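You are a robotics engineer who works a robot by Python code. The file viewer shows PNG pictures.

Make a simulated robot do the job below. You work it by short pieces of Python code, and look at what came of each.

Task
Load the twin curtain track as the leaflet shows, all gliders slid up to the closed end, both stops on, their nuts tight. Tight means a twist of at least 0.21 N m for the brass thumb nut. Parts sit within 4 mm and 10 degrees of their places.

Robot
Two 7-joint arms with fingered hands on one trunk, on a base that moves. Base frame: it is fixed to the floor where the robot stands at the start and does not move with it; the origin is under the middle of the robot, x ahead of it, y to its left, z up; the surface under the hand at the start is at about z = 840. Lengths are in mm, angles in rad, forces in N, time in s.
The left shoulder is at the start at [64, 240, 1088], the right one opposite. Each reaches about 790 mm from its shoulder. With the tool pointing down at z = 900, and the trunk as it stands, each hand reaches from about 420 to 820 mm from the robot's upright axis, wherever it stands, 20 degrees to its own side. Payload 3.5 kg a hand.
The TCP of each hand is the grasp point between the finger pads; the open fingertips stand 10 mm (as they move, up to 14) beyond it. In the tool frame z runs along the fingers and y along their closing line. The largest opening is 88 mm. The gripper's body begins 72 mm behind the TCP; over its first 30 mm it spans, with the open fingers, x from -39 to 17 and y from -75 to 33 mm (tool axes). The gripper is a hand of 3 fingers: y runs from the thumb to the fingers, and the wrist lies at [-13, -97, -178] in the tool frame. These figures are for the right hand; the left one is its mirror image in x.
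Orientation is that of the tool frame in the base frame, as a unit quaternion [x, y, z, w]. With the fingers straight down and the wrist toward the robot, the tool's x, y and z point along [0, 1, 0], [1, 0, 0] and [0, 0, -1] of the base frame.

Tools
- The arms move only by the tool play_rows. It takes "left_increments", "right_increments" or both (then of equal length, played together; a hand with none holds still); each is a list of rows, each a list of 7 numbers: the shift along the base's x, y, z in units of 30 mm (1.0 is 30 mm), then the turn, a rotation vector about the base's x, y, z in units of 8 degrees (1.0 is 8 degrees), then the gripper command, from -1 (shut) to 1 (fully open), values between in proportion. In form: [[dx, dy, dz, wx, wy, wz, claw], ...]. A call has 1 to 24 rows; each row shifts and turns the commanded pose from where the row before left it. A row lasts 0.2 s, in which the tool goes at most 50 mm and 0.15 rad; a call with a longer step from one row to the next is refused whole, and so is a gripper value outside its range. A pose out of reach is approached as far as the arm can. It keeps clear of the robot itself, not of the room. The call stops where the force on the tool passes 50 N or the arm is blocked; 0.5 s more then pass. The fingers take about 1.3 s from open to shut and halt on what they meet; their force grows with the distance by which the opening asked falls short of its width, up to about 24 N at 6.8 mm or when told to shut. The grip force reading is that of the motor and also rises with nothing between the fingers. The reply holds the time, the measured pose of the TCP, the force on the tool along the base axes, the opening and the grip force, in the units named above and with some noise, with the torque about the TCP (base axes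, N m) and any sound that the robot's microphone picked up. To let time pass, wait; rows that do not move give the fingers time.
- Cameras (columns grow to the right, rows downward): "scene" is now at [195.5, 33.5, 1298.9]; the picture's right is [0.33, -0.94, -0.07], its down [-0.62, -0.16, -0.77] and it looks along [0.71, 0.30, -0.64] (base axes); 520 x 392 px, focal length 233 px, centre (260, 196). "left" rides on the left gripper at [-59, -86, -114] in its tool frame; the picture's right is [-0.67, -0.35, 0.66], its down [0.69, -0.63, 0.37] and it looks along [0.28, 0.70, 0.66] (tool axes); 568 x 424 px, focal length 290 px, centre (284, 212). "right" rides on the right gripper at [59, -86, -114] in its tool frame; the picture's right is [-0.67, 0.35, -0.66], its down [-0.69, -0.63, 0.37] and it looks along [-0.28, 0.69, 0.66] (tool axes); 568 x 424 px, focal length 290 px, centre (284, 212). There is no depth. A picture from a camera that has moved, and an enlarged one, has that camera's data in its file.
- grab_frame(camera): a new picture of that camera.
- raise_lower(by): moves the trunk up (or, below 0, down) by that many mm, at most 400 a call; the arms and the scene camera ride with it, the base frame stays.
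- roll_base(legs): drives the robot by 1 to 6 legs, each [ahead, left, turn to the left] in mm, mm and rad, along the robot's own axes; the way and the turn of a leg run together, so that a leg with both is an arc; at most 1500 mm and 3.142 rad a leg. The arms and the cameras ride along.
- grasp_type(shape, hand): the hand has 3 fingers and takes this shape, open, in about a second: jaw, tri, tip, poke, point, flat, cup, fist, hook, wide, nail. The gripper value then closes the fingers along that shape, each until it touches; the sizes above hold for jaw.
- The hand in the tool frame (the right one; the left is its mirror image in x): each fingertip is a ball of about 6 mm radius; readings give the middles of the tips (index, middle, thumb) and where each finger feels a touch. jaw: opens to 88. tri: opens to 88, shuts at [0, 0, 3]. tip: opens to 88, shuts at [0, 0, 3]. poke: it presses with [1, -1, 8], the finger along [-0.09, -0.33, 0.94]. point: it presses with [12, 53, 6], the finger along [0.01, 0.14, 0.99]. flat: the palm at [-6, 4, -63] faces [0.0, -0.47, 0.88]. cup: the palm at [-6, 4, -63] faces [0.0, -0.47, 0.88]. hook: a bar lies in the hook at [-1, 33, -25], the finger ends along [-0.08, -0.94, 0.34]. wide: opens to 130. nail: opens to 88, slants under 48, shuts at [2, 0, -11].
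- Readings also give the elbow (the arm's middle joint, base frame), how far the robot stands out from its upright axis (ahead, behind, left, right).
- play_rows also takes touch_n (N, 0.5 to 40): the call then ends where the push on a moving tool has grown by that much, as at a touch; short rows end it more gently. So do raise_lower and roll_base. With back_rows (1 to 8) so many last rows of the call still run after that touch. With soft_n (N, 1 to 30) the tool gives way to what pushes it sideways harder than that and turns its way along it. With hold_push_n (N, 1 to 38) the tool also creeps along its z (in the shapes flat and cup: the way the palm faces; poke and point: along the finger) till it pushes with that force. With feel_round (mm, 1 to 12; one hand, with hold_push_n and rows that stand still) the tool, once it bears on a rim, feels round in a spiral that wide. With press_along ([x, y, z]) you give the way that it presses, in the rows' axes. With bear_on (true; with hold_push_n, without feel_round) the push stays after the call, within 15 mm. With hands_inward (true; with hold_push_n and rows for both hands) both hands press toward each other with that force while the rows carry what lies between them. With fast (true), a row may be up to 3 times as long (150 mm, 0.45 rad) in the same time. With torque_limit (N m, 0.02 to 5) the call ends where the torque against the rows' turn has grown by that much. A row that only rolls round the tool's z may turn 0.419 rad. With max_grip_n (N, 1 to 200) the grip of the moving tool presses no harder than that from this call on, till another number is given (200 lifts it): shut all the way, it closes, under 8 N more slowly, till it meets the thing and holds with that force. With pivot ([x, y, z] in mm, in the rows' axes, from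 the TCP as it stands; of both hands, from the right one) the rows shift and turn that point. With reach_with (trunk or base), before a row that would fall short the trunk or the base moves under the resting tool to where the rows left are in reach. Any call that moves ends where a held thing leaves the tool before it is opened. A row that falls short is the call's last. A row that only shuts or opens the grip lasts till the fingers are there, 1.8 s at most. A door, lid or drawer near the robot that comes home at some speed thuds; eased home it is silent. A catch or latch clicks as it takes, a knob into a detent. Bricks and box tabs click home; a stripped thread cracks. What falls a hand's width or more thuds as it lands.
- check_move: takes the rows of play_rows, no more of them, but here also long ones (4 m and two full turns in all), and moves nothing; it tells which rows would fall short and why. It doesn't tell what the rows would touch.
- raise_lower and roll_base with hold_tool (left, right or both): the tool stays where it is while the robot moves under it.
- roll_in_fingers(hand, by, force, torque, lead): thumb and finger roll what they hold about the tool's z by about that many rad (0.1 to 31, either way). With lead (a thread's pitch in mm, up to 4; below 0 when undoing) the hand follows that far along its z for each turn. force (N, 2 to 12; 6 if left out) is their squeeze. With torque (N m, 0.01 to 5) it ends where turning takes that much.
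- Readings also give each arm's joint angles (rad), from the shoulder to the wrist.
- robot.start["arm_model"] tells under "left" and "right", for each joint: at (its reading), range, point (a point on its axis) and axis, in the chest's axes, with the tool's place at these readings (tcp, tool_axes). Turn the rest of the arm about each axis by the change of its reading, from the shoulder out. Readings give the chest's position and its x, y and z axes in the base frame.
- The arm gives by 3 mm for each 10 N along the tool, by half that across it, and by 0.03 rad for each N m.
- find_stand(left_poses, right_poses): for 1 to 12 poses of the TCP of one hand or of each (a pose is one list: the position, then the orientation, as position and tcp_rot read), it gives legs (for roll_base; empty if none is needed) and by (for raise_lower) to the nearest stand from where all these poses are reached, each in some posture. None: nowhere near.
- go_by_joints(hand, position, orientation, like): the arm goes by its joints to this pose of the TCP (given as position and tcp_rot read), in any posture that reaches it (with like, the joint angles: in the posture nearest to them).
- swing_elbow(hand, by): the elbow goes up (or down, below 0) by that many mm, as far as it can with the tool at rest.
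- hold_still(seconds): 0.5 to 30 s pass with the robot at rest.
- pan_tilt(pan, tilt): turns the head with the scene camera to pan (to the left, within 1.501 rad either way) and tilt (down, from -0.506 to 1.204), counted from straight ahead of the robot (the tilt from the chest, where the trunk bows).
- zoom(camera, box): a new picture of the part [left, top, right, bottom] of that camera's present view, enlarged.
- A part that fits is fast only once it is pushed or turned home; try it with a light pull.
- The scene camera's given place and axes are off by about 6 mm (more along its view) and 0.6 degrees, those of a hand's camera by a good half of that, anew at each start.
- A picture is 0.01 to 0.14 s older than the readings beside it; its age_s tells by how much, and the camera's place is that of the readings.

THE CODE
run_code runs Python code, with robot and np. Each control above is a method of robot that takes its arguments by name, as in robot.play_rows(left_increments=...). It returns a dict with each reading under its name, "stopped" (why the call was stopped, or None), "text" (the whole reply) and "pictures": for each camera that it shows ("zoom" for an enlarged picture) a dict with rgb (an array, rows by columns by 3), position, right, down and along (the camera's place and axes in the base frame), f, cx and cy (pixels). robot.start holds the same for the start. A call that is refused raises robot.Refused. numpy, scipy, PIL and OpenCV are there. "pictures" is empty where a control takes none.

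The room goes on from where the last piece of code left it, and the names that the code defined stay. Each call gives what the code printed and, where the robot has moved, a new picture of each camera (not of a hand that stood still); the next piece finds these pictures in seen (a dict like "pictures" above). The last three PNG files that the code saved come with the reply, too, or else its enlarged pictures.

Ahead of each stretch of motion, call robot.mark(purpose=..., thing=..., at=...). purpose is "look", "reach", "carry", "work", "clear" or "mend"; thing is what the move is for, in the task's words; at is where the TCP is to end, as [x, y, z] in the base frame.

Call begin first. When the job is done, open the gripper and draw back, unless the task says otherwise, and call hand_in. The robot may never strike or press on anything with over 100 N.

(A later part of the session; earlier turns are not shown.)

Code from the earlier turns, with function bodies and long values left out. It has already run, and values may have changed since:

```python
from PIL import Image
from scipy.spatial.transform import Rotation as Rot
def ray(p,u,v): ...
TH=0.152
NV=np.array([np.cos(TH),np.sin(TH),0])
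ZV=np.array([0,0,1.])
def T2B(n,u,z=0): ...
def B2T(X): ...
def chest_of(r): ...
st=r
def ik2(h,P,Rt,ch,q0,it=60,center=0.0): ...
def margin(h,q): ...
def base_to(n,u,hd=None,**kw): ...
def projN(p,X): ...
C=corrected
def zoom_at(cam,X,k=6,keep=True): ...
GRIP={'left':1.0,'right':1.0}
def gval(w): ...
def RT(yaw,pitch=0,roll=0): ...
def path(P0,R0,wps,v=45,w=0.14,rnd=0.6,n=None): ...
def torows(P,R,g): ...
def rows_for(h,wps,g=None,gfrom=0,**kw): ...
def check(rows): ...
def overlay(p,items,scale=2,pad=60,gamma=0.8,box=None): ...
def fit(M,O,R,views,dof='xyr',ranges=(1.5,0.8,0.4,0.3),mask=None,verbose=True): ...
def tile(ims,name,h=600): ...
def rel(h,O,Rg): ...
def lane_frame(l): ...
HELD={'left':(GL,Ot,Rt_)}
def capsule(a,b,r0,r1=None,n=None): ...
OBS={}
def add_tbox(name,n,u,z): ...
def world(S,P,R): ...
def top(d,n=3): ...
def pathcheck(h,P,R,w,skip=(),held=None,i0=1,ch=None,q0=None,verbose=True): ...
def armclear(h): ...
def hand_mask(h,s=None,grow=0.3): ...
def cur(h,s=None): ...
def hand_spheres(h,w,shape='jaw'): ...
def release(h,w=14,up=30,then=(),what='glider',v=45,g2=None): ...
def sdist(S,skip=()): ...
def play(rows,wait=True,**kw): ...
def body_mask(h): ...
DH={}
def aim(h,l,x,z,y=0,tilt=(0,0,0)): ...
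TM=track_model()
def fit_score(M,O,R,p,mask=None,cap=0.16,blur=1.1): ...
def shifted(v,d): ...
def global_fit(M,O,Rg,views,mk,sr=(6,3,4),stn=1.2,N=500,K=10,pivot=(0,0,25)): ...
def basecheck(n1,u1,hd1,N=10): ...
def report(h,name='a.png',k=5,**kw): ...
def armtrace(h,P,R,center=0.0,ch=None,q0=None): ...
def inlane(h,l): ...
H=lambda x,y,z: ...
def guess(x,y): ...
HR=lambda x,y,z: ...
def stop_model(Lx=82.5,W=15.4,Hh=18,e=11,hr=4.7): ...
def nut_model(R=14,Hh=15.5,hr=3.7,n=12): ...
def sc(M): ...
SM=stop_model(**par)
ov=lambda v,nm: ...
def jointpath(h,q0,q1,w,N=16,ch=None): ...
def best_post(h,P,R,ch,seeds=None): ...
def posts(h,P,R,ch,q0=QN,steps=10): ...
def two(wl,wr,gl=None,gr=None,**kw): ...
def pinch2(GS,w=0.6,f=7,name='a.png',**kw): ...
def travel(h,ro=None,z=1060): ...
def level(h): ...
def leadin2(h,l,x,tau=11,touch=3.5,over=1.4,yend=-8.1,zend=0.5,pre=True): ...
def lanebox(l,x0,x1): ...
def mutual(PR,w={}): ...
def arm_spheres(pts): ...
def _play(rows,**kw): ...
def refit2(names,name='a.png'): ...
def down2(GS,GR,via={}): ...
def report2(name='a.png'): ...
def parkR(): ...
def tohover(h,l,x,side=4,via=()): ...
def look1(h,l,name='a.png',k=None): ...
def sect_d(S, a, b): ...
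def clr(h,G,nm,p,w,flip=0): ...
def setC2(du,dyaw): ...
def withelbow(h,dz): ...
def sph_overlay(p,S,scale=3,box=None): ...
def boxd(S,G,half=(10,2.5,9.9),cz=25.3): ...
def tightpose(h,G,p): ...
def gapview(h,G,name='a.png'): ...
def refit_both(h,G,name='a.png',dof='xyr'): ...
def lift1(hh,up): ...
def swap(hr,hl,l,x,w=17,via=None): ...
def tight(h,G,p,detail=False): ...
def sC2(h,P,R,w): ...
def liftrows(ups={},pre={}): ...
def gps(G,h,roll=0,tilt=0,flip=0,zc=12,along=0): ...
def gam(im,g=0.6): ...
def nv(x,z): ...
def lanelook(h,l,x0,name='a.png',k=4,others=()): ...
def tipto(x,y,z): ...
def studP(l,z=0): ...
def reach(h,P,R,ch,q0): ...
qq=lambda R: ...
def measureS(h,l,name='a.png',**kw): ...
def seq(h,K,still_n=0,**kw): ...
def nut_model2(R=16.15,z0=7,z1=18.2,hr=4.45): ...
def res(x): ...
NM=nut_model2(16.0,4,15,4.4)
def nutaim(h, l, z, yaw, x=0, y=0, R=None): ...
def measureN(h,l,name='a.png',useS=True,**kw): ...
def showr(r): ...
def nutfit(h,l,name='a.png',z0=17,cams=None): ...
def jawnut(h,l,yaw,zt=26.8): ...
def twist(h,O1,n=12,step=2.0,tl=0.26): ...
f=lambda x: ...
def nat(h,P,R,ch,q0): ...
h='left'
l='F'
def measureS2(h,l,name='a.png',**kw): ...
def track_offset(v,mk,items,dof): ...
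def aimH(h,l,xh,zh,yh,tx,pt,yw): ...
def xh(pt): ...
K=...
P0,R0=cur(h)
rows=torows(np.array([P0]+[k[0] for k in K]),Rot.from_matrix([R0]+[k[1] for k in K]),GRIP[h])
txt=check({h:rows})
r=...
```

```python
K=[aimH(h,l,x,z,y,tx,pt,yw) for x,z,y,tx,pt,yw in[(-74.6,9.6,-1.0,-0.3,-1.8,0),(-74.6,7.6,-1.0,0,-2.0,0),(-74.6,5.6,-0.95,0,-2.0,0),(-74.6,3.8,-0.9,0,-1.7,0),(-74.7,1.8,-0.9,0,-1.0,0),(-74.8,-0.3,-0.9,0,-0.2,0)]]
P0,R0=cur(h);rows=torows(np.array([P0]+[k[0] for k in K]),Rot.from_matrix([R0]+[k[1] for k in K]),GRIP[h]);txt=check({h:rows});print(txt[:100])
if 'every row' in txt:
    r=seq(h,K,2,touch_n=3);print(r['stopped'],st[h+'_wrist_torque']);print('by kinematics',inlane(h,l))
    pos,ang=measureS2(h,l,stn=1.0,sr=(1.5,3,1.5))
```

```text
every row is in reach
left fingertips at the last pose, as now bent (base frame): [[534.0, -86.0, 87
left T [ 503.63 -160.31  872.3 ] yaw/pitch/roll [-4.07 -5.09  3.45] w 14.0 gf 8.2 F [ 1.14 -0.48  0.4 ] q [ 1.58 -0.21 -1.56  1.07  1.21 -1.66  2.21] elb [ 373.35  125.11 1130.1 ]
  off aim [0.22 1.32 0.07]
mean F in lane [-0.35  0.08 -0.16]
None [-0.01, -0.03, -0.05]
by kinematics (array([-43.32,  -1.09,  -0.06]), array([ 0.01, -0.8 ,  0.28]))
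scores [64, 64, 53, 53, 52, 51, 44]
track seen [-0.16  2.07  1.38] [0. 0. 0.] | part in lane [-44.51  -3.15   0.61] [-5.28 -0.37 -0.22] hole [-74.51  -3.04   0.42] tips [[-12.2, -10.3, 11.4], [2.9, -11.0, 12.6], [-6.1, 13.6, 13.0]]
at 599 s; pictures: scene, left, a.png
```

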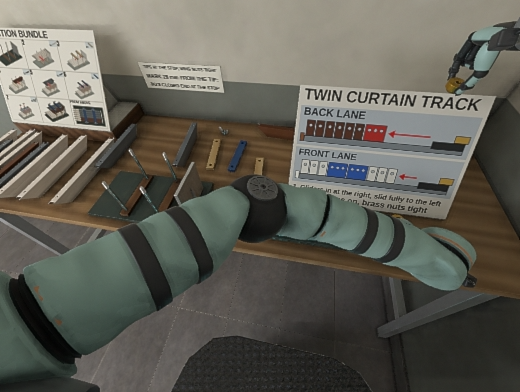

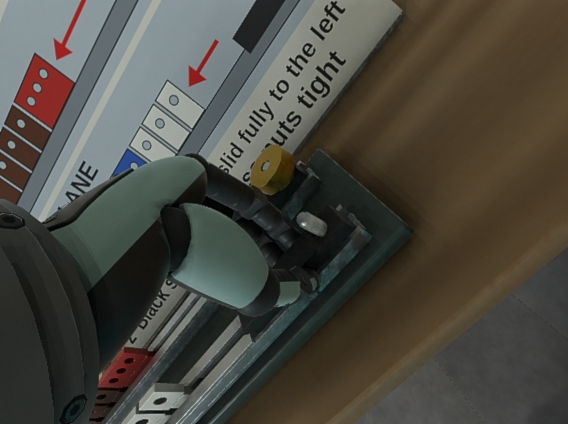

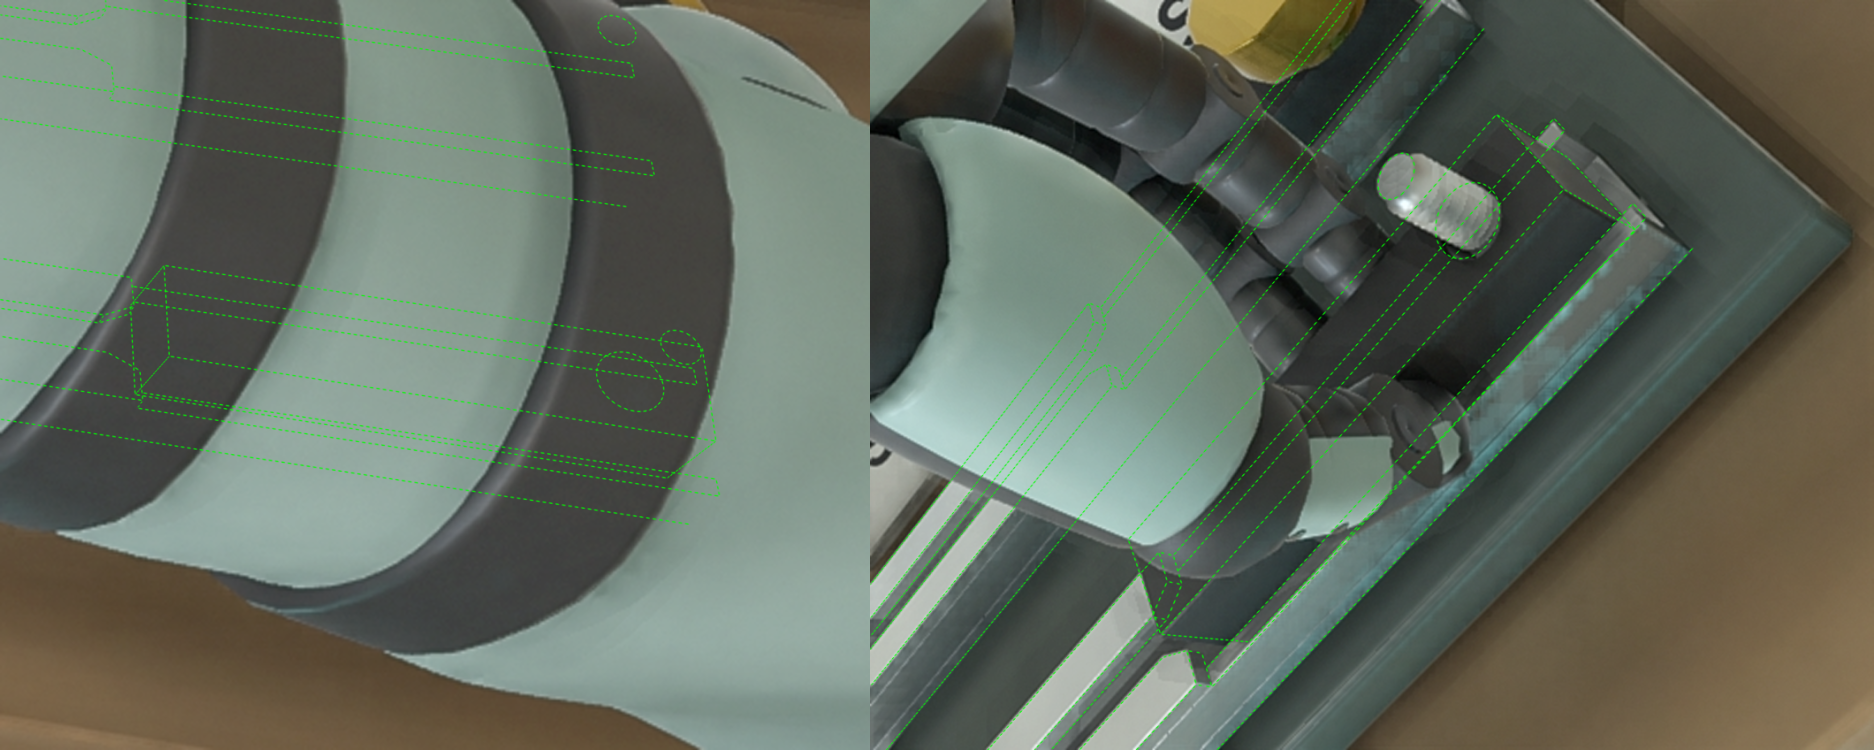

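```python
P0,R0=cur(h);x,y,hd=st['robot x, y, heading'];b=B2T([x,y,0])
PT=T2B(b[0]+470,b[1]+200,1100)
rows,P,R_=release(h,w=26,up=42,then=[(P0+T2B(5,70,125),RT(-5,-4,-8)),(PT,RT(-5,-5,-12))],g2=1.0)
for x_ in rows[5:7]:x_[6]=gval(26)
pathcheck(h,P[1:],R_[1:],26,i0=2);pathcheck(h,P[1:],R_[1:],88,i0=6);txt=check({h:rows});print(txt[:100])
Pr,Rr=cur('right');mutual({'left':(P,R_),'right':(np.repeat(Pr[None],len(P),0),Rot.from_matrix([Rr]*len(P)))},{'left':60})
if 'every row' in txt:
    robot.mark(purpose='clear',thing='black stop',at=[float(v) for v in PT])
    r=play({h:rows},max_grip_n=200);print(r['stopped']);HELD[h]=None
    Ol,Rl=lane_frame('F');add_tbox('stopF',(504.1-8,504.1+8),(-108.5-88,-108.5-4),(855,872.3))
    zs=zoom_at('scene',Ol+Rl@np.array([-45,-25,10]),k=6)
    Ms=[(SM,Ol+Rl@np.array([-45.8,0,0]),Rl),(TM,Ol,Rl)]
    tile([overlay(zs,[],scale=2,box=[0,0,520,392]),overlay(zs,Ms,scale=2,box=[0,0,520,392])],'a.png',700)
    basecheck(48,135,TH)
```

```text
14 rows | hand studF:14@2 trackF:14@2 nutB:16@2 studB:29@2 stopB:30@2 | arm studF:161@2 gF:171@2 | held  | margin 0.19 ik err 0.0
14 rows | hand gF:104@6 leaflet:110@6 prop:114@6 gB:121@7 trackF:121@6 | arm post0:180@8 jigplate:184@7 | held  | margin 0.19 ik err 0.0
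every row is in reach
left fingertips at the last pose, as now bent (base frame): [[505.0, 333.0, 10
between hands [211, 211, 205, 193, 179, 163, 152, 162, 184, 198, 219, 245, 276, 311, 347, 366]
left T [ 537.51  259.   1100.1 ] yaw/pitch/roll [ -4.9   -5.06 -12.28] w 82.4 gf 0.0 F [ 0.13  0.18 -0.9 ] q [ 1.43  1.52 -1.11  2.25  1.55 -1.19  1.55] elb [ 264.39  557.7  1265.  ]
  off aim [-0.29 -1.12 -0.86]
None
left during base move: jigplate:125 post0:135 post1:146 gF:204
right during base move: sidewall:55 leaflet_top:77 leaflet:81 prop:108
at 604 s; pictures: scene, left, a.png
```

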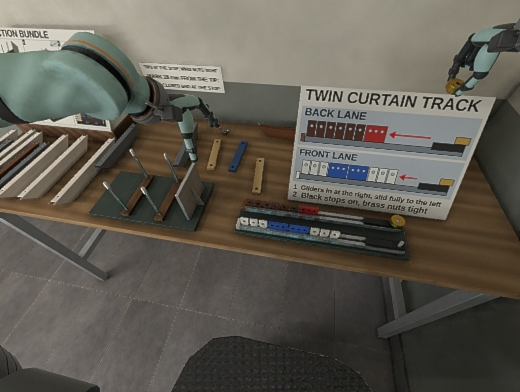

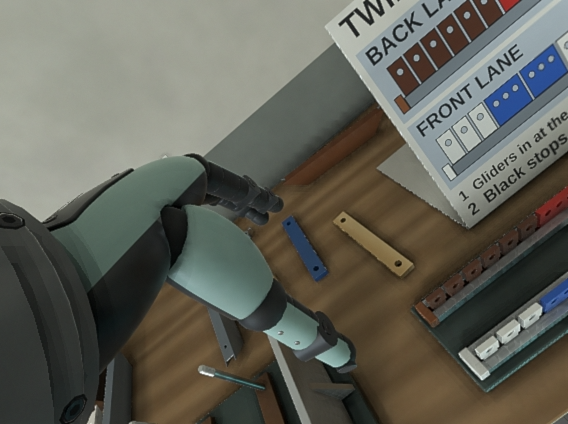

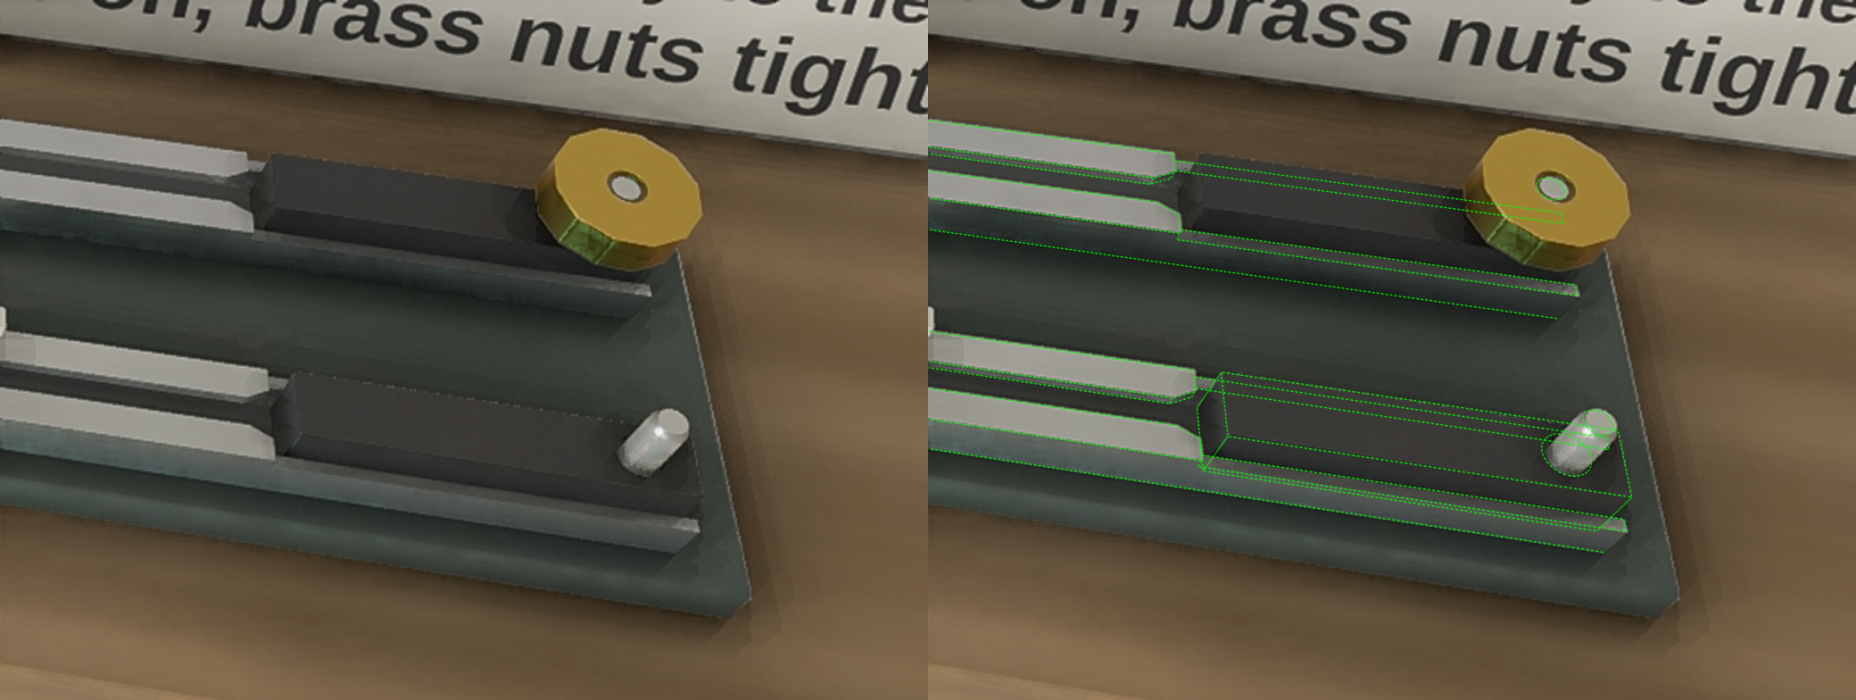

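```python
h='right';l='F';YN=42;DH[h]=np.zeros(3)
robot.mark(purpose='carry',thing='brass thumb nut',at=[float(v) for v in nutaim(h,l,22,YN)[0]])
r=base_to(48,135);print(r['stopped'])
report(h,'a.png',k=4,sr=(3,3,3),stn=0.7,N=200,pivot=(0,0,10));print('nut axis in tool',HELD[h][2][:,2],HELD[h][1])
Ph,Rh=nutaim(h,l,32.5+13,YN)
W=[(Ph+T2B(25,10,110),RT(32,-3,0),40),(Ph+30*ZV,Rh,30),(Ph,Rh,16)]
rows,P,R_=rows_for(h,W);pathcheck(h,P,R_,26,held=HELD[h]);print(check({h:rows})[:100]);armtrace(h,P,R_)
print(check({h:rows_for(h,W+[nutaim(h,l,16,YN),nutaim(h,l,16,YN-50)])[0]})[:200])
```

```text
base [ 45.17 133.09] 0.148 out [650.0, 261.0, 569.0, 509.0]
None
scores [73, 73, 73, 73, 73, 73, 73]
tips in part frame [[-4.4, 18.2, 11.9], [2.8, -2.3, 62.5], [-4.2, -19.9, 12.0]] normal in tool [-0.01  1.    0.01]
nut axis in tool [-0.03  0.01 -1.  ] [-3.65 -0.15 14.15]
11 rows | hand studF:21@11 nutB:29@11 stopF:34@11 studB:39@11 trackF:39@11 | arm sidewall:56@9 studF:180@11 | held studF:19@11 stopF:32@11 nutB:32@11 | margin 0.52 ik err 0.0
every row is in reach
right fingertips at the last pose, as now bent (base frame): [[536.0, -92.0, 9
1 [ 650. -119. 1153.] [ 1.55  1.27 -1.12  1.65  1.64 -1.25  1.01] 0.0 sidewall:123 leaflet_top:266 elb [ 304. -322. 1261.]
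2 [ 624. -130. 1126.] [ 1.47  1.35 -1.1   1.76  1.66 -1.17  0.91] 0.0 sidewall:103 leaflet_top:266 elb [ 282. -342. 1253.]
3 [ 598. -141. 1099.] [ 1.38  1.44 -1.09  1.84  1.69 -1.08  0.79] 0.0 sidewall:87 leaflet_top:268 elb [ 259. -358. 1247.]
4 [ 572. -152. 1072.] [ 1.29  1.51 -1.08  1.91  1.72 -0.99  0.64] 0.0 sidewall:74 leaflet_top:272 elb [ 237. -371. 1244.]
5 [ 546. -163. 1045.] [ 1.2   1.58 -1.08  1.97  1.77 -0.89  0.48] 0.0 sidewall:64 leaflet:278 elb [ 215. -381. 1242.]
6 [ 526. -172. 1017.] [ 1.12  1.62 -1.09  1.99  1.81 -0.81  0.32] 0.0 sidewall:59 studF:268 elb [ 202. -386. 1239.]
7 [ 516. -176.  989.] [ 1.06  1.61 -1.11  1.99  1.82 -0.76  0.19] 0.0 sidewall:57 studF:245 elb [ 200. -388. 1232.]
8 [ 507. -179.  961.] [ 1.    1.59 -1.13  1.97  1.84 -0.72  0.06] 0.0 sidewall:57 studF:221 elb [ 201. -388. 1222.]
9 [ 503. -181.  939.] [ 0.96  1.57 -1.14  1.95  1.84 -0.69 -0.02] 0.0 sidewall:57 studF:202 elb [ 203. -388. 1213.]
10 [ 502. -181.  923.] [ 0.94  1.55 -1.15  1.93  1.8  -0.66 -0.02] 0.0 sidewall:57 studF:188 elb [ 206. -388. 1205.]
11 [ 502. -181.  915.] [ 0.93  1.53 -1.16  1.93  1.78 -0.64 -0.03] 0.1 sidewall:57 studF:180 elb [ 207. -388. 1201.]
every row is in reach
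right fingertips at the last pose, as now bent (base frame): [[546.0, -105.0, 882.0], [526.0, -113.0, 934.0], [509.0, -105.0, 883.0]]
at 605 s; pictures: scene, right, left, a.png
```

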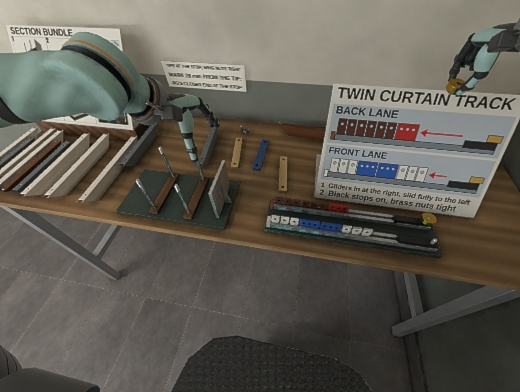

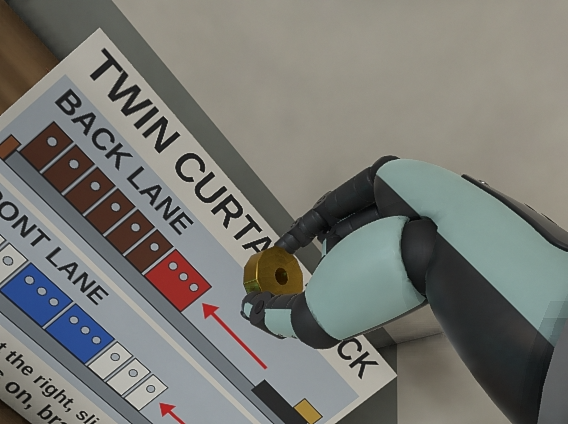

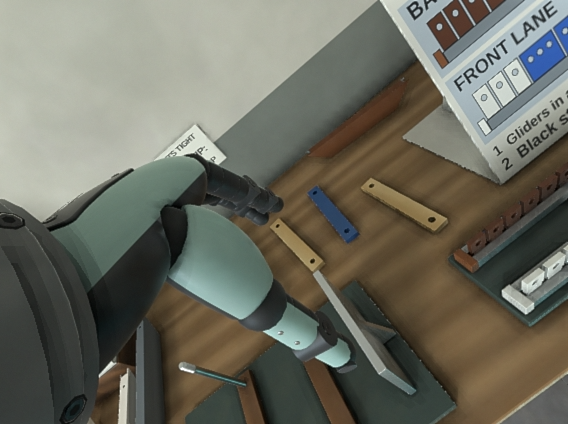

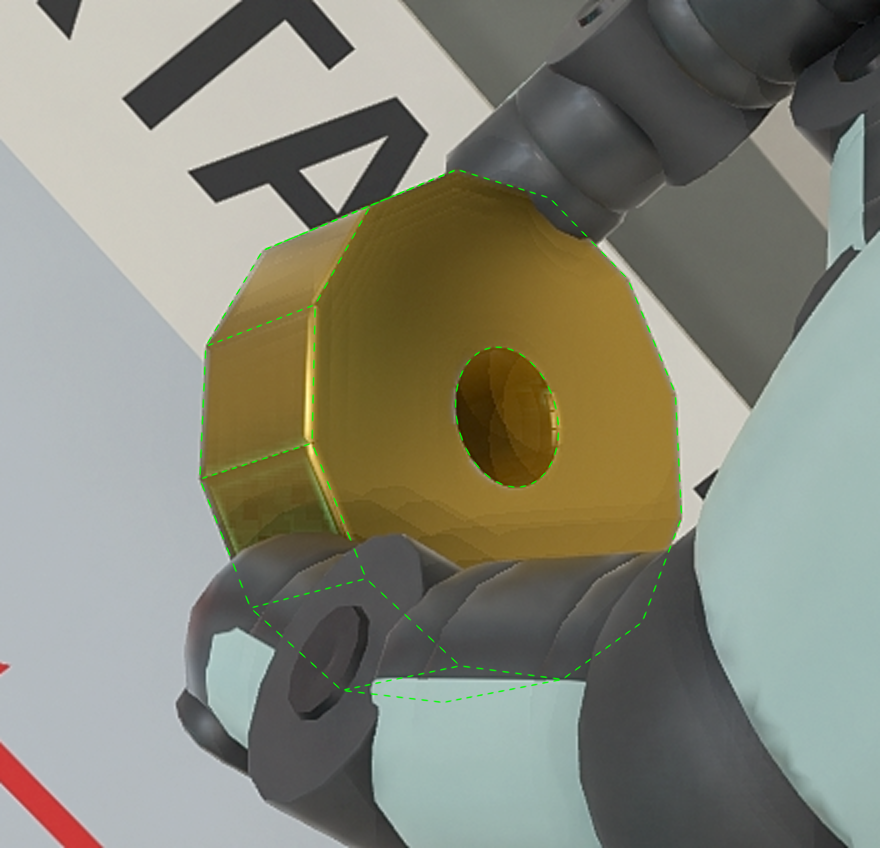

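```python
r=play({h:rows},wait=False);print(r['stopped'],st[h+'_fingertips'],st.get(h+'_touch'))
def measureN(h,l,name='a.png',**kw):
    M,Ot,Rt_=HELD[h];P,R=cur(h);O,Rg=P+R@Ot,R@Rt_;Ol,Rl=lane_frame(l);mk0=hand_mask(h);mkb=body_mask(h);cen=O+10*ZV
    stops=[(SM,lane_frame(k)[0]+Rl@np.array([-45.8,0,0]),Rl) for k in 'FB' if 'stop'+k in OBS]+[(NM,studP('B',17.5),Rl)]
    zA=zoom_at(h,(cen*2+Ol+Rl@np.array([-75.8,0,25]))/3,k=3.3);zw=zoom_at(h,lane_frame('F')[0]-45*Rl[:,0]+20*NV,k=1.3);zs=zoom_at('scene',cen-8*ZV,k=6)
    dh=track_offset(zw,mkb,[(M,O,Rg)]+stops,'xyz');ds=track_offset(zs,mkb,[(M,O,Rg)]+stops,[0,1])
    O1,R1=global_fit(M,O,Rg,[zA],mk0,**{**dict(sr=(3,3,5),stn=0.8,N=200,pivot=(0,0,10)),**kw})
    HELD[h]=(M,)+rel(h,O1,R1);DH[h]=dh
    pos=Rl.T@(O1-Ol-dh)+[75.8,0,0];ax=Rl.T@R1[:,2]
    print('track seen',Rl.T@dh,Rl.T@ds,'| nut base from stud foot',pos,'lean deg',np.degrees(ax[:2]),'in tool',HELD[h][1])
    F=lane_frame('F')[0]+dh;ss=[(a,b+dh,c) for a,b,c in stops[:2]]
    tile([overlay(zs,[(M,O1-dh+ds,R1),(TM,F-dh+ds,Rl)],scale=3,box=[110,60,410,330]),overlay(zA,[(M,O1,R1),(TM,F,Rl)]+ss,box=[0,0,568,424])],name,750)
    Image.fromarray(overlay(zw,[(M,O1,R1),(TM,F,Rl)]+ss,scale=2,box=[0,0,568,424])).save('b.png')
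    return pos,ax
pos,ax=measureN(h,l)
```

```text
STOPPED: stopped in row 9 (right hand): the held thing left the tool; the commanded pose is now the measured one
heard thud
right T [ 518.41 -177.44  995.5 ] yaw/pitch/roll [35.86 -2.2  -0.2 ] w 5.6 gf 0.0 F [ 0.41  0.04 -0.5 ] q [ 1.04  1.63 -1.08  2.01  1.82 -0.76  0.21] elb [ 194.94 -388.39 1235.2 ]
!! heard: thud
!! stopped in row 9 (right hand): the held thing left the tool; the commanded pose is now the measured one
stopped in row 9 (right hand): the held thing left the tool; the commanded pose is now the measured one [[0.1, 9.8, 3.0], [-7.2, -2.9, -39.6], [-0.5, -10.0, 3.4]] None
scores [17, 13, 13, 11, 10, 10, 10]
track seen [0.25 1.47 0.63] [-0.52  0.14  0.  ] | nut base from stud foot [  3.6  -16.8  126.01] lean deg [-2.47 -0.45] in tool [-3.2  -0.97 13.55]
at 607 s; pictures: scene, right, a.png, b.png
```

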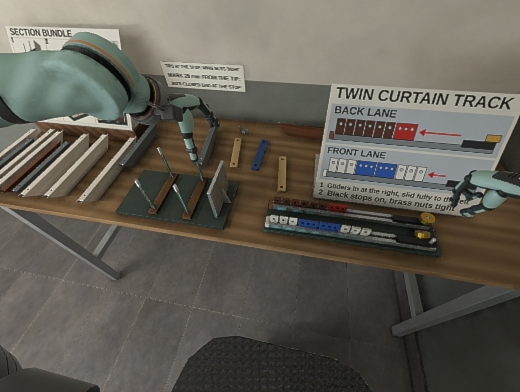

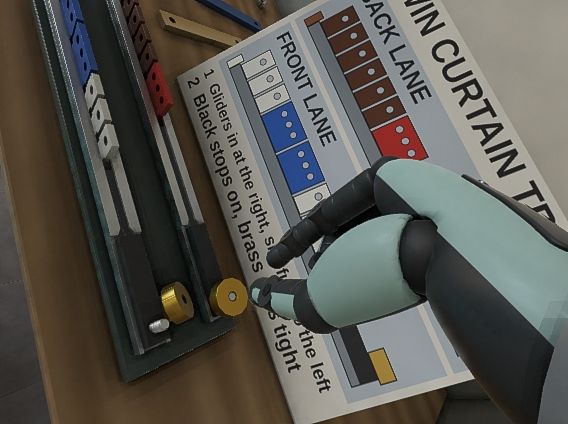

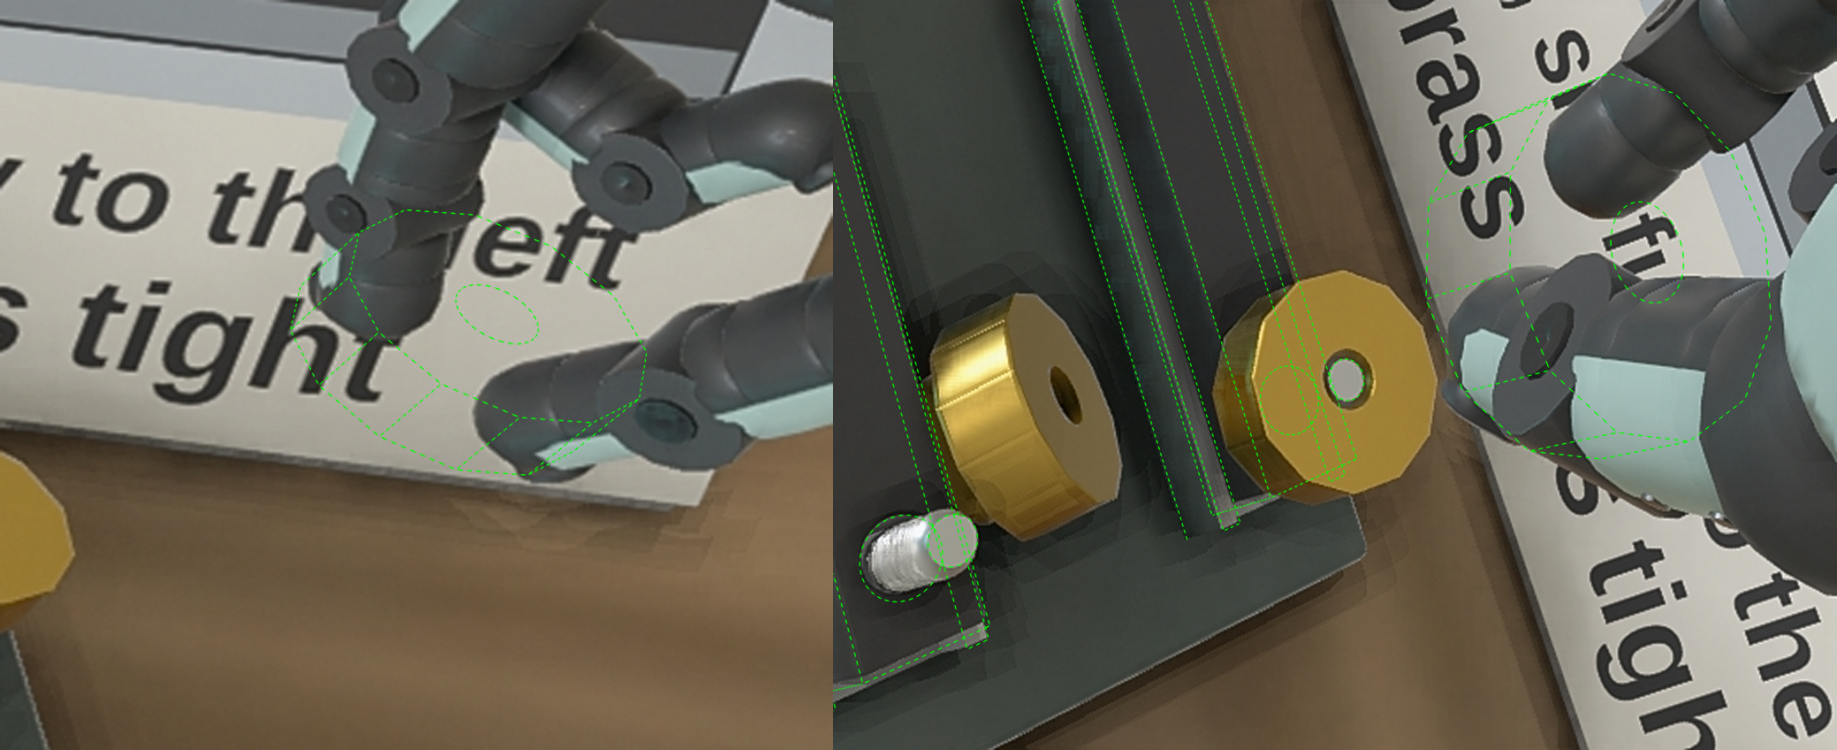

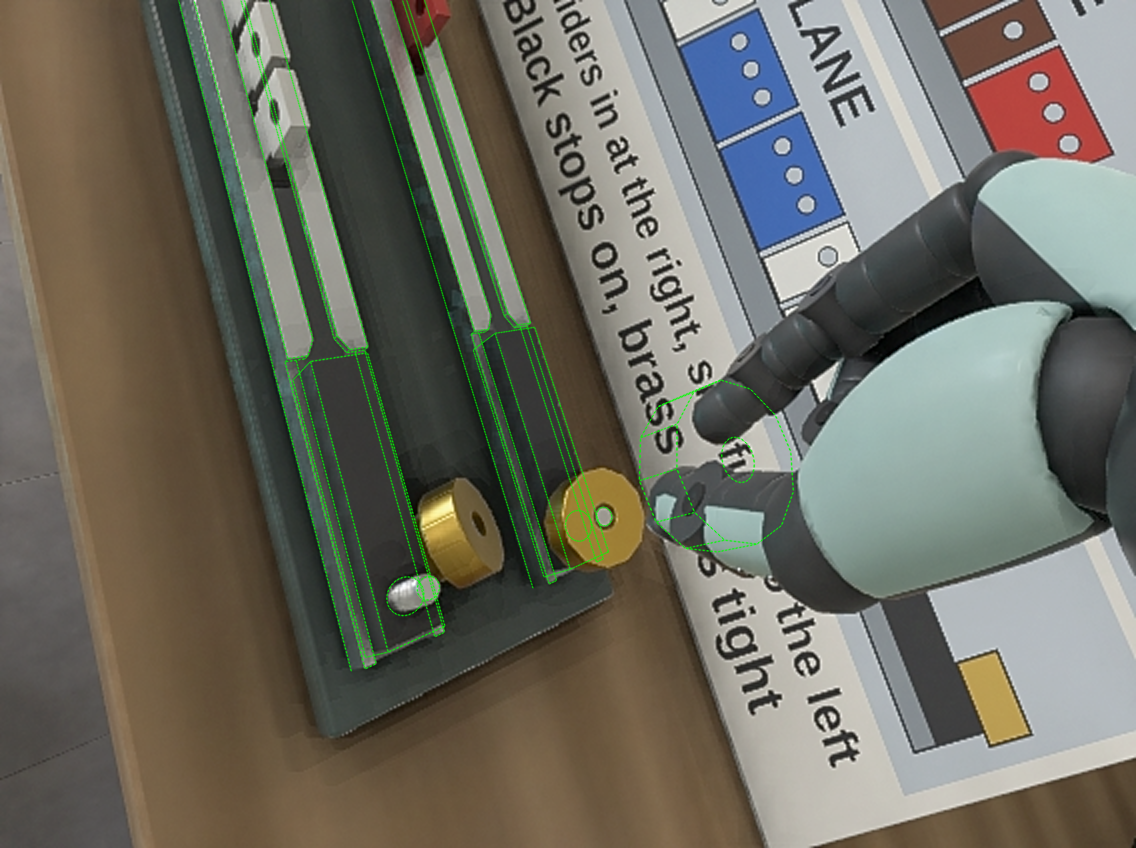

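```python
HELD[h]=None;Ol,Rl=lane_frame('F');c0=Ol+Rl@np.array([-62,-22,10])
zr=zoom_at('right',c0,k=6);zs=zoom_at('scene',c0,k=10);zl=zoom_at('left',c0,k=10)
tile([gam(overlay(zr,[],scale=2,box=[0,0,568,424]),0.8),gam(overlay(zs,[],scale=2,box=[0,0,520,392]),0.8)],'a.png',700)
print(st['time_s'],projN(C(zl),[c0]))
```

```text
607.3 (array([[2982.08,  211.91]]), array([280.91]))
at 607 s; pictures: a.png
```

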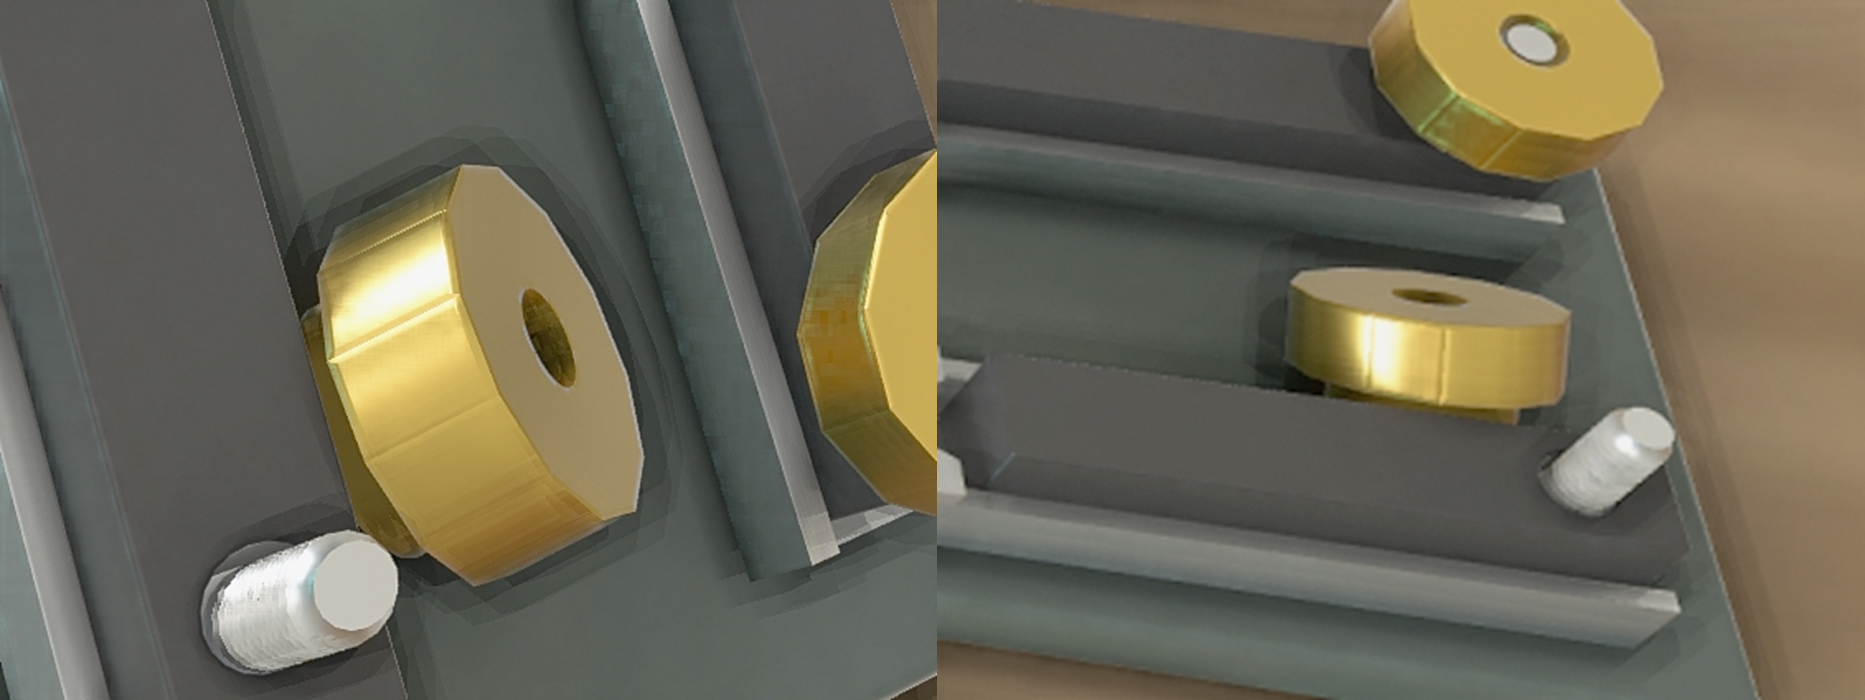

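```python
dh=DH[h];ds=Rl@np.array([-0.52,0.14,0]);zs2=shifted(zs,ds-dh)
# hole centre on the top face by triangulation
def tri2(a,pa,b,pb):
    A=np.zeros((3,3));y=np.zeros(3)
    for p,uv in((C(a),pa),(C(b),pb)):
        d=ray(p,*uv);d=d/np.linalg.norm(d);Q=np.eye(3)-np.outer(d,d);A+=Q;y+=Q@p['position']
    return np.linalg.solve(A,y)
ct=tri2(zr,(549/1.651,338/1.651),zs2,((1430-937)/(700/392),297/(700/392)));print(Rl.T@(ct-Ol-dh))
allm=lambda p,X,uv:np.ones(len(X),bool);out=[]
for tx in(38,44,50):
    for a in range(0,30,5):
        R=Rl@Rot.from_euler('x',np.radians(tx)).as_matrix()@Rot.from_euler('z',np.radians(a)).as_matrix()
        O1,R1=fit(NM,ct-15*R[:,2],R,[zr,zs2],dof='all',ranges=(1.5,1.0,0.6,0.35),verbose=False);out.append((fit_score(NM,O1,R1,zr)+fit_score(NM,O1,R1,zs2),O1,R1))
out.sort(key=lambda a:-a[0]);print([round(o[0]) for o in out[:6]]);_,On,Rn=out[0]
print('base',Rl.T@(On-Ol-dh),'axis',Rl.T@Rn[:,2],'body centre',Rl.T@(On+9.5*Rn[:,2]-Ol-dh))
fl=[Rl.T@Rn@np.array([np.cos(t),np.sin(t),0]) for t in np.arange(12)*np.pi/6];print([f_.round(2).tolist() for f_ in fl if f_[0]>0.8])
tile([overlay(zr,[(NM,On,Rn)],scale=2,box=[0,0,568,424]),overlay(zs2,[(NM,On,Rn)],scale=2,box=[0,0,520,392])],'a.png',700)
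```

```text
[-63.68 -27.21  15.86]
[258, 258, 258, 248, 248, 248]
base [-65.33 -16.79   5.19] axis [ 0.11 -0.7   0.71] body centre [-64.3  -23.41  11.92]
[[0.99, 0.05, -0.1], [0.88, 0.4, 0.26], [0.84, -0.31, -0.44]]
at 607 s; pictures: a.png
```

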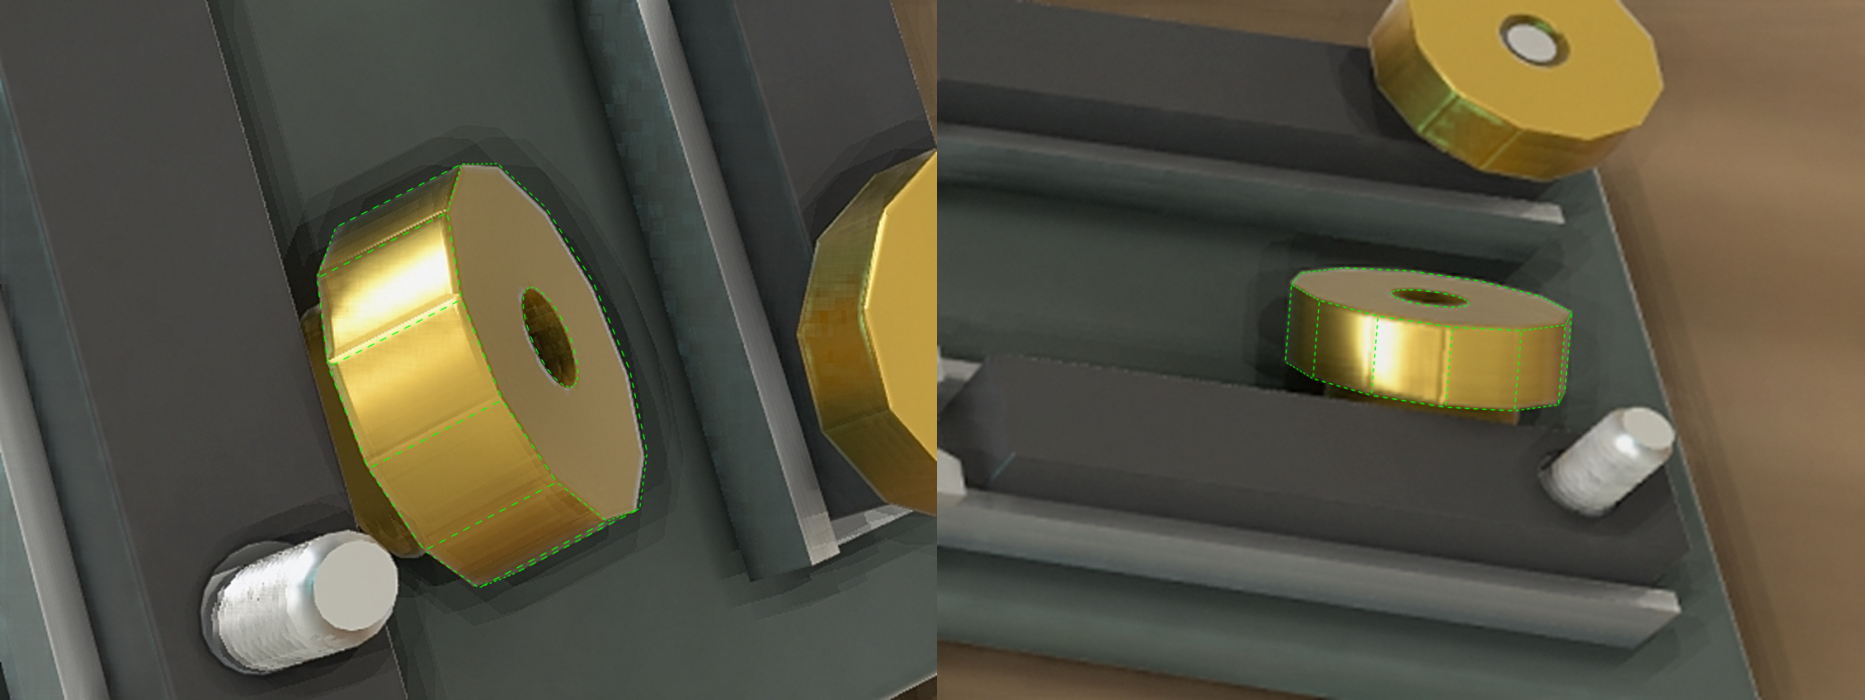

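```python
def tip_spheres(h,w):
    S=hand_spheres(h,w);sx=1 if h=='left' else -1;a=w/2+6.5;d=a-19.7;e=min(d,3)+0.5*max(d-3,0)
    keep=S[(S[:,1]<0)|(S[:,2]<-64)]
    idx=[(0,a,3,5.5),(-2,28.4+1.1*e+(d-e),-7,6),(-6,34.6+.95*e,-27,6.5),(-12,25,-65,8.5)];mid=[(7,-3,-42,6),(9,12,-34,6.5),(10,32,-32,7),(10,25,-66,8.5)]
    out=[keep]
    for c in(idx,mid):
        for p,q in zip(c[:-1],c[1:]):x=capsule(p[:3],q[:3],p[3],q[3]);x[:,0]*=sx;out.append(x)
    return np.vstack(out)
def nutgrasp(On,Rn,a,zt=9.5):
    fl=[Rn@np.array([np.cos(t),np.sin(t),0]) for t in np.arange(12)*np.pi/6];y=max(fl,key=lambda f_:f_@Rl[:,0])
    w=ZV-y*(y@ZV);w/=np.linalg.norm(w);ax=Rn[:,2];t=ax-w*(w@ax);t/=np.linalg.norm(t)
    z=-(np.cos(np.radians(a))*w+np.sin(np.radians(a))*t);R=np.c_[np.cross(y,z),y,z]
    return On+zt*ax-R@np.array([0,-0.6,3]),R
def nutplace(Ot,Rt_,z,yaw,x=0,y=0):
    ax=Rt_[:,2];yy=np.array([0,1.,0]);yy=yy-ax*(ax@yy);yy/=np.linalg.norm(yy);A=np.c_[np.cross(yy,ax),yy,ax]
    yw=T2B(np.cos(np.radians(yaw)),np.sin(np.radians(yaw)));B=np.c_[np.cross(yw,ZV),yw,ZV];R=B@A.T
    return Ol+DH[h]+Rl@np.array([-75.8+x,y,z])-R@Ot,R
ch=chest_of(st);q0=np.array(st[h+'_joint angles']);S=tip_spheres(h,40)
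def follow(P1,R1,P0=None,R0=None,q=None):
    if P0 is None:P0,R0=cur(h);q=q0
    P,R=path(P0,R0,[(P1,R1)]);mm=9;ms=999
    for i in range(1,len(P)):
        q,e,pts=ik2(h,P[i],R[i].as_matrix(),ch,q,it=25,center=0.05);mm=min(mm,margin(h,q));ms=min(ms,min(sdist(arm_spheres(pts)).values()))
    return q,round(mm,2),round(e),round(ms)
for a in(0,10,20,30):
    Pg,Rg=nutgrasp(On,Rn,a);q,*o=follow(Pg,Rg);print('a',a,o,q.round(2),top(sdist(world(S,Pg-dh,Rg)),5))
    Ot,Rt_=Rg.T@(On-Pg),Rg.T@Rn
    for yw in(30,55,80):
        Pp,Rp=nutplace(Ot,Rt_,22,yw);q2,*o=follow(Pp,Rp,Pg,Rg,q);print('    yaw',yw,o,top(sdist(world(tip_spheres(h,34),Pp-dh,Rp),('studF',)),3))
```

```text
a 0 [0.52, 0, 55] [ 0.95  1.15 -1.03  1.43  2.34 -1.39 -0.96] trackF:3 stopF:6 nutB:12 trackB:15 studF:16
    yaw 30 [0.28, 0, 61] stopF:11 nutB:15 trackF:15
    yaw 55 [0.31, 0, 51] stopF:10 trackF:14 nutB:24
    yaw 80 [0.46, 0, 43] stopF:9 trackF:15 nutB:35
a 10 [0.39, 0, 56] [ 1.01  1.05 -1.05  1.24  2.47 -1.62 -0.84] trackF:4 stopF:8 nutB:9 trackB:15 studF:16
    yaw 30 [0.3, 0, 61] stopF:11 nutB:14 trackF:15
    yaw 55 [0.36, 0, 50] stopF:10 trackF:14 nutB:24
    yaw 80 [0.46, 0, 45] stopF:9 trackF:15 nutB:35
a 20 [0.26, 0, 56] [ 1.07  0.93 -1.07  1.02  2.6  -1.87 -0.72] trackF:4 nutB:5 stopF:9 trackB:15 stopB:16
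    yaw 30 [0.33, 0, 59] stopF:11 nutB:14 trackF:15
    yaw 55 [0.33, 0, 50] stopF:10 trackF:14 nutB:24
    yaw 80 [0.33, 0, 52] stopF:9 trackF:15 nutB:35
a 30 [0.12, 0, 32] [ 1.13  0.78 -1.07  0.71  2.74 -2.17 -0.58] nutB:1 trackF:4 stopF:9 stopB:10 studB:12
    yaw 30 [0.2, 0, 45] stopF:11 nutB:13 trackF:15
    yaw 55 [0.21, 0, 46] stopF:10 trackF:14 nutB:24
    yaw 80 [0.21, 0, 48] stopF:9 trackF:15 nutB:35
at 607 s; pictures: none, as the robot has not moved
```

```python
Pg,Rg=nutgrasp(On,Rn,10);up=-Rg[:,2]
rows,P,R_=rows_for(h,[(Pg+70*up,Rg,40),(Pg+32*up,Rg,20)],g=gval(41))
pathcheck(h,P,R_,42);txt=check({h:rows});print(txt[:100]);print(check({h:rows_for(h,[(Pg+70*up,Rg,40),(Pg,Rg,20)])[0]})[:100])
def refitFree(h,On,Rn,name='a.png'):
    global dh
    mk0=hand_mask(h);mkb=body_mask(h);cen=On+9.5*Rn[:,2];d_old=DH[h].copy()
    stops=[(SM,lane_frame(k)[0]+Rl@np.array([-45.8,0,0]),Rl) for k in 'FB']+[(NM,studP('B',17.5),Rl)]
    zA=zoom_at(h,cen,k=3.6);zw=zoom_at(h,Ol-45*Rl[:,0]+30*NV,k=1.3);zs=zoom_at('scene',cen,k=8)
    dh=track_offset(zw,mkb,[(NM,On,Rn)]+stops,'xyz');DH[h]=dh
    O1,R1=global_fit(NM,On-d_old+dh,Rn,[zA],mk0,sr=(1,1,1),stn=1.0,N=150,pivot=(0,0,10))
    print('track',Rl.T@dh,'base',Rl.T@(O1-Ol-dh),'axis',Rl.T@R1[:,2])
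    Ot,Rt_=rel(h,O1,R1);print('tips in nut',((np.array(st[h+'_fingertips'])-Ot)@Rt_).round(1).tolist(),'nut centre in tool',Ot+9.5*Rt_[:,2])
    tile([overlay(zA,[(NM,O1,R1)],scale=2,box=[0,0,568,424]),overlay(zs,[(NM,O1-dh+ds,R1)],scale=2,box=[0,0,520,392])],name,680)
    Image.fromarray(overlay(zw,[(NM,O1,R1),(TM,Ol+dh,Rl)],scale=1.8,box=[0,0,568,424])).save('b.png');return O1,R1
if 'every row' in txt:
    robot.mark(purpose='mend',thing='brass thumb nut that fell between the lanes',at=[float(v) for v in Pg])
    r=play({h:rows},max_grip_n=7);print(r['stopped']);armclear(h)
    On,Rn=refitFree(h,On,Rn)
```

```text
11 rows | hand nutB:14@11 stopB:22@11 stopF:22@11 studF:23@11 studB:25@11 | arm sidewall:55@1 leaflet:106@11 | held  | margin 0.34 ik err 0.0
every row is in reach
right fingertips at the last pose, as now bent (base frame): [[548.0, -78.0, 8
every row is in reach
right fingertips at the last pose, as now bent (base frame): [[543.0, -82.0, 8
right T [ 532.94 -169.75  901.3 ] yaw/pitch/roll [92.74  5.59 10.03] w 39.0 gf 0.0 F [0.39 0.55 0.  ] q [ 1.09  1.11 -1.1   1.28  2.54 -1.63 -0.8 ] elb [ 305.52 -326.93 1147.3 ]
  off aim [-0.76 -2.16  0.18]
None
arm leaflet:110 prop:112 sidewall:118 | hand nutB:14 studF:22 stopF:23 stopB:23
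scores [123, 119, 118, 118, 118, 38, 37]
track [2.4  1.68 1.04] base [-69.13 -16.67   4.76] axis [ 0.11 -0.7   0.7 ]
tips in nut [[24.5, 19.7, 33.6], [-5.8, 37.1, 74.5], [-28.3, 17.6, 34.9]] nut centre in tool [-0.68 -0.28 35.12]
at 610 s; pictures: scene, right, a.png, b.png
```

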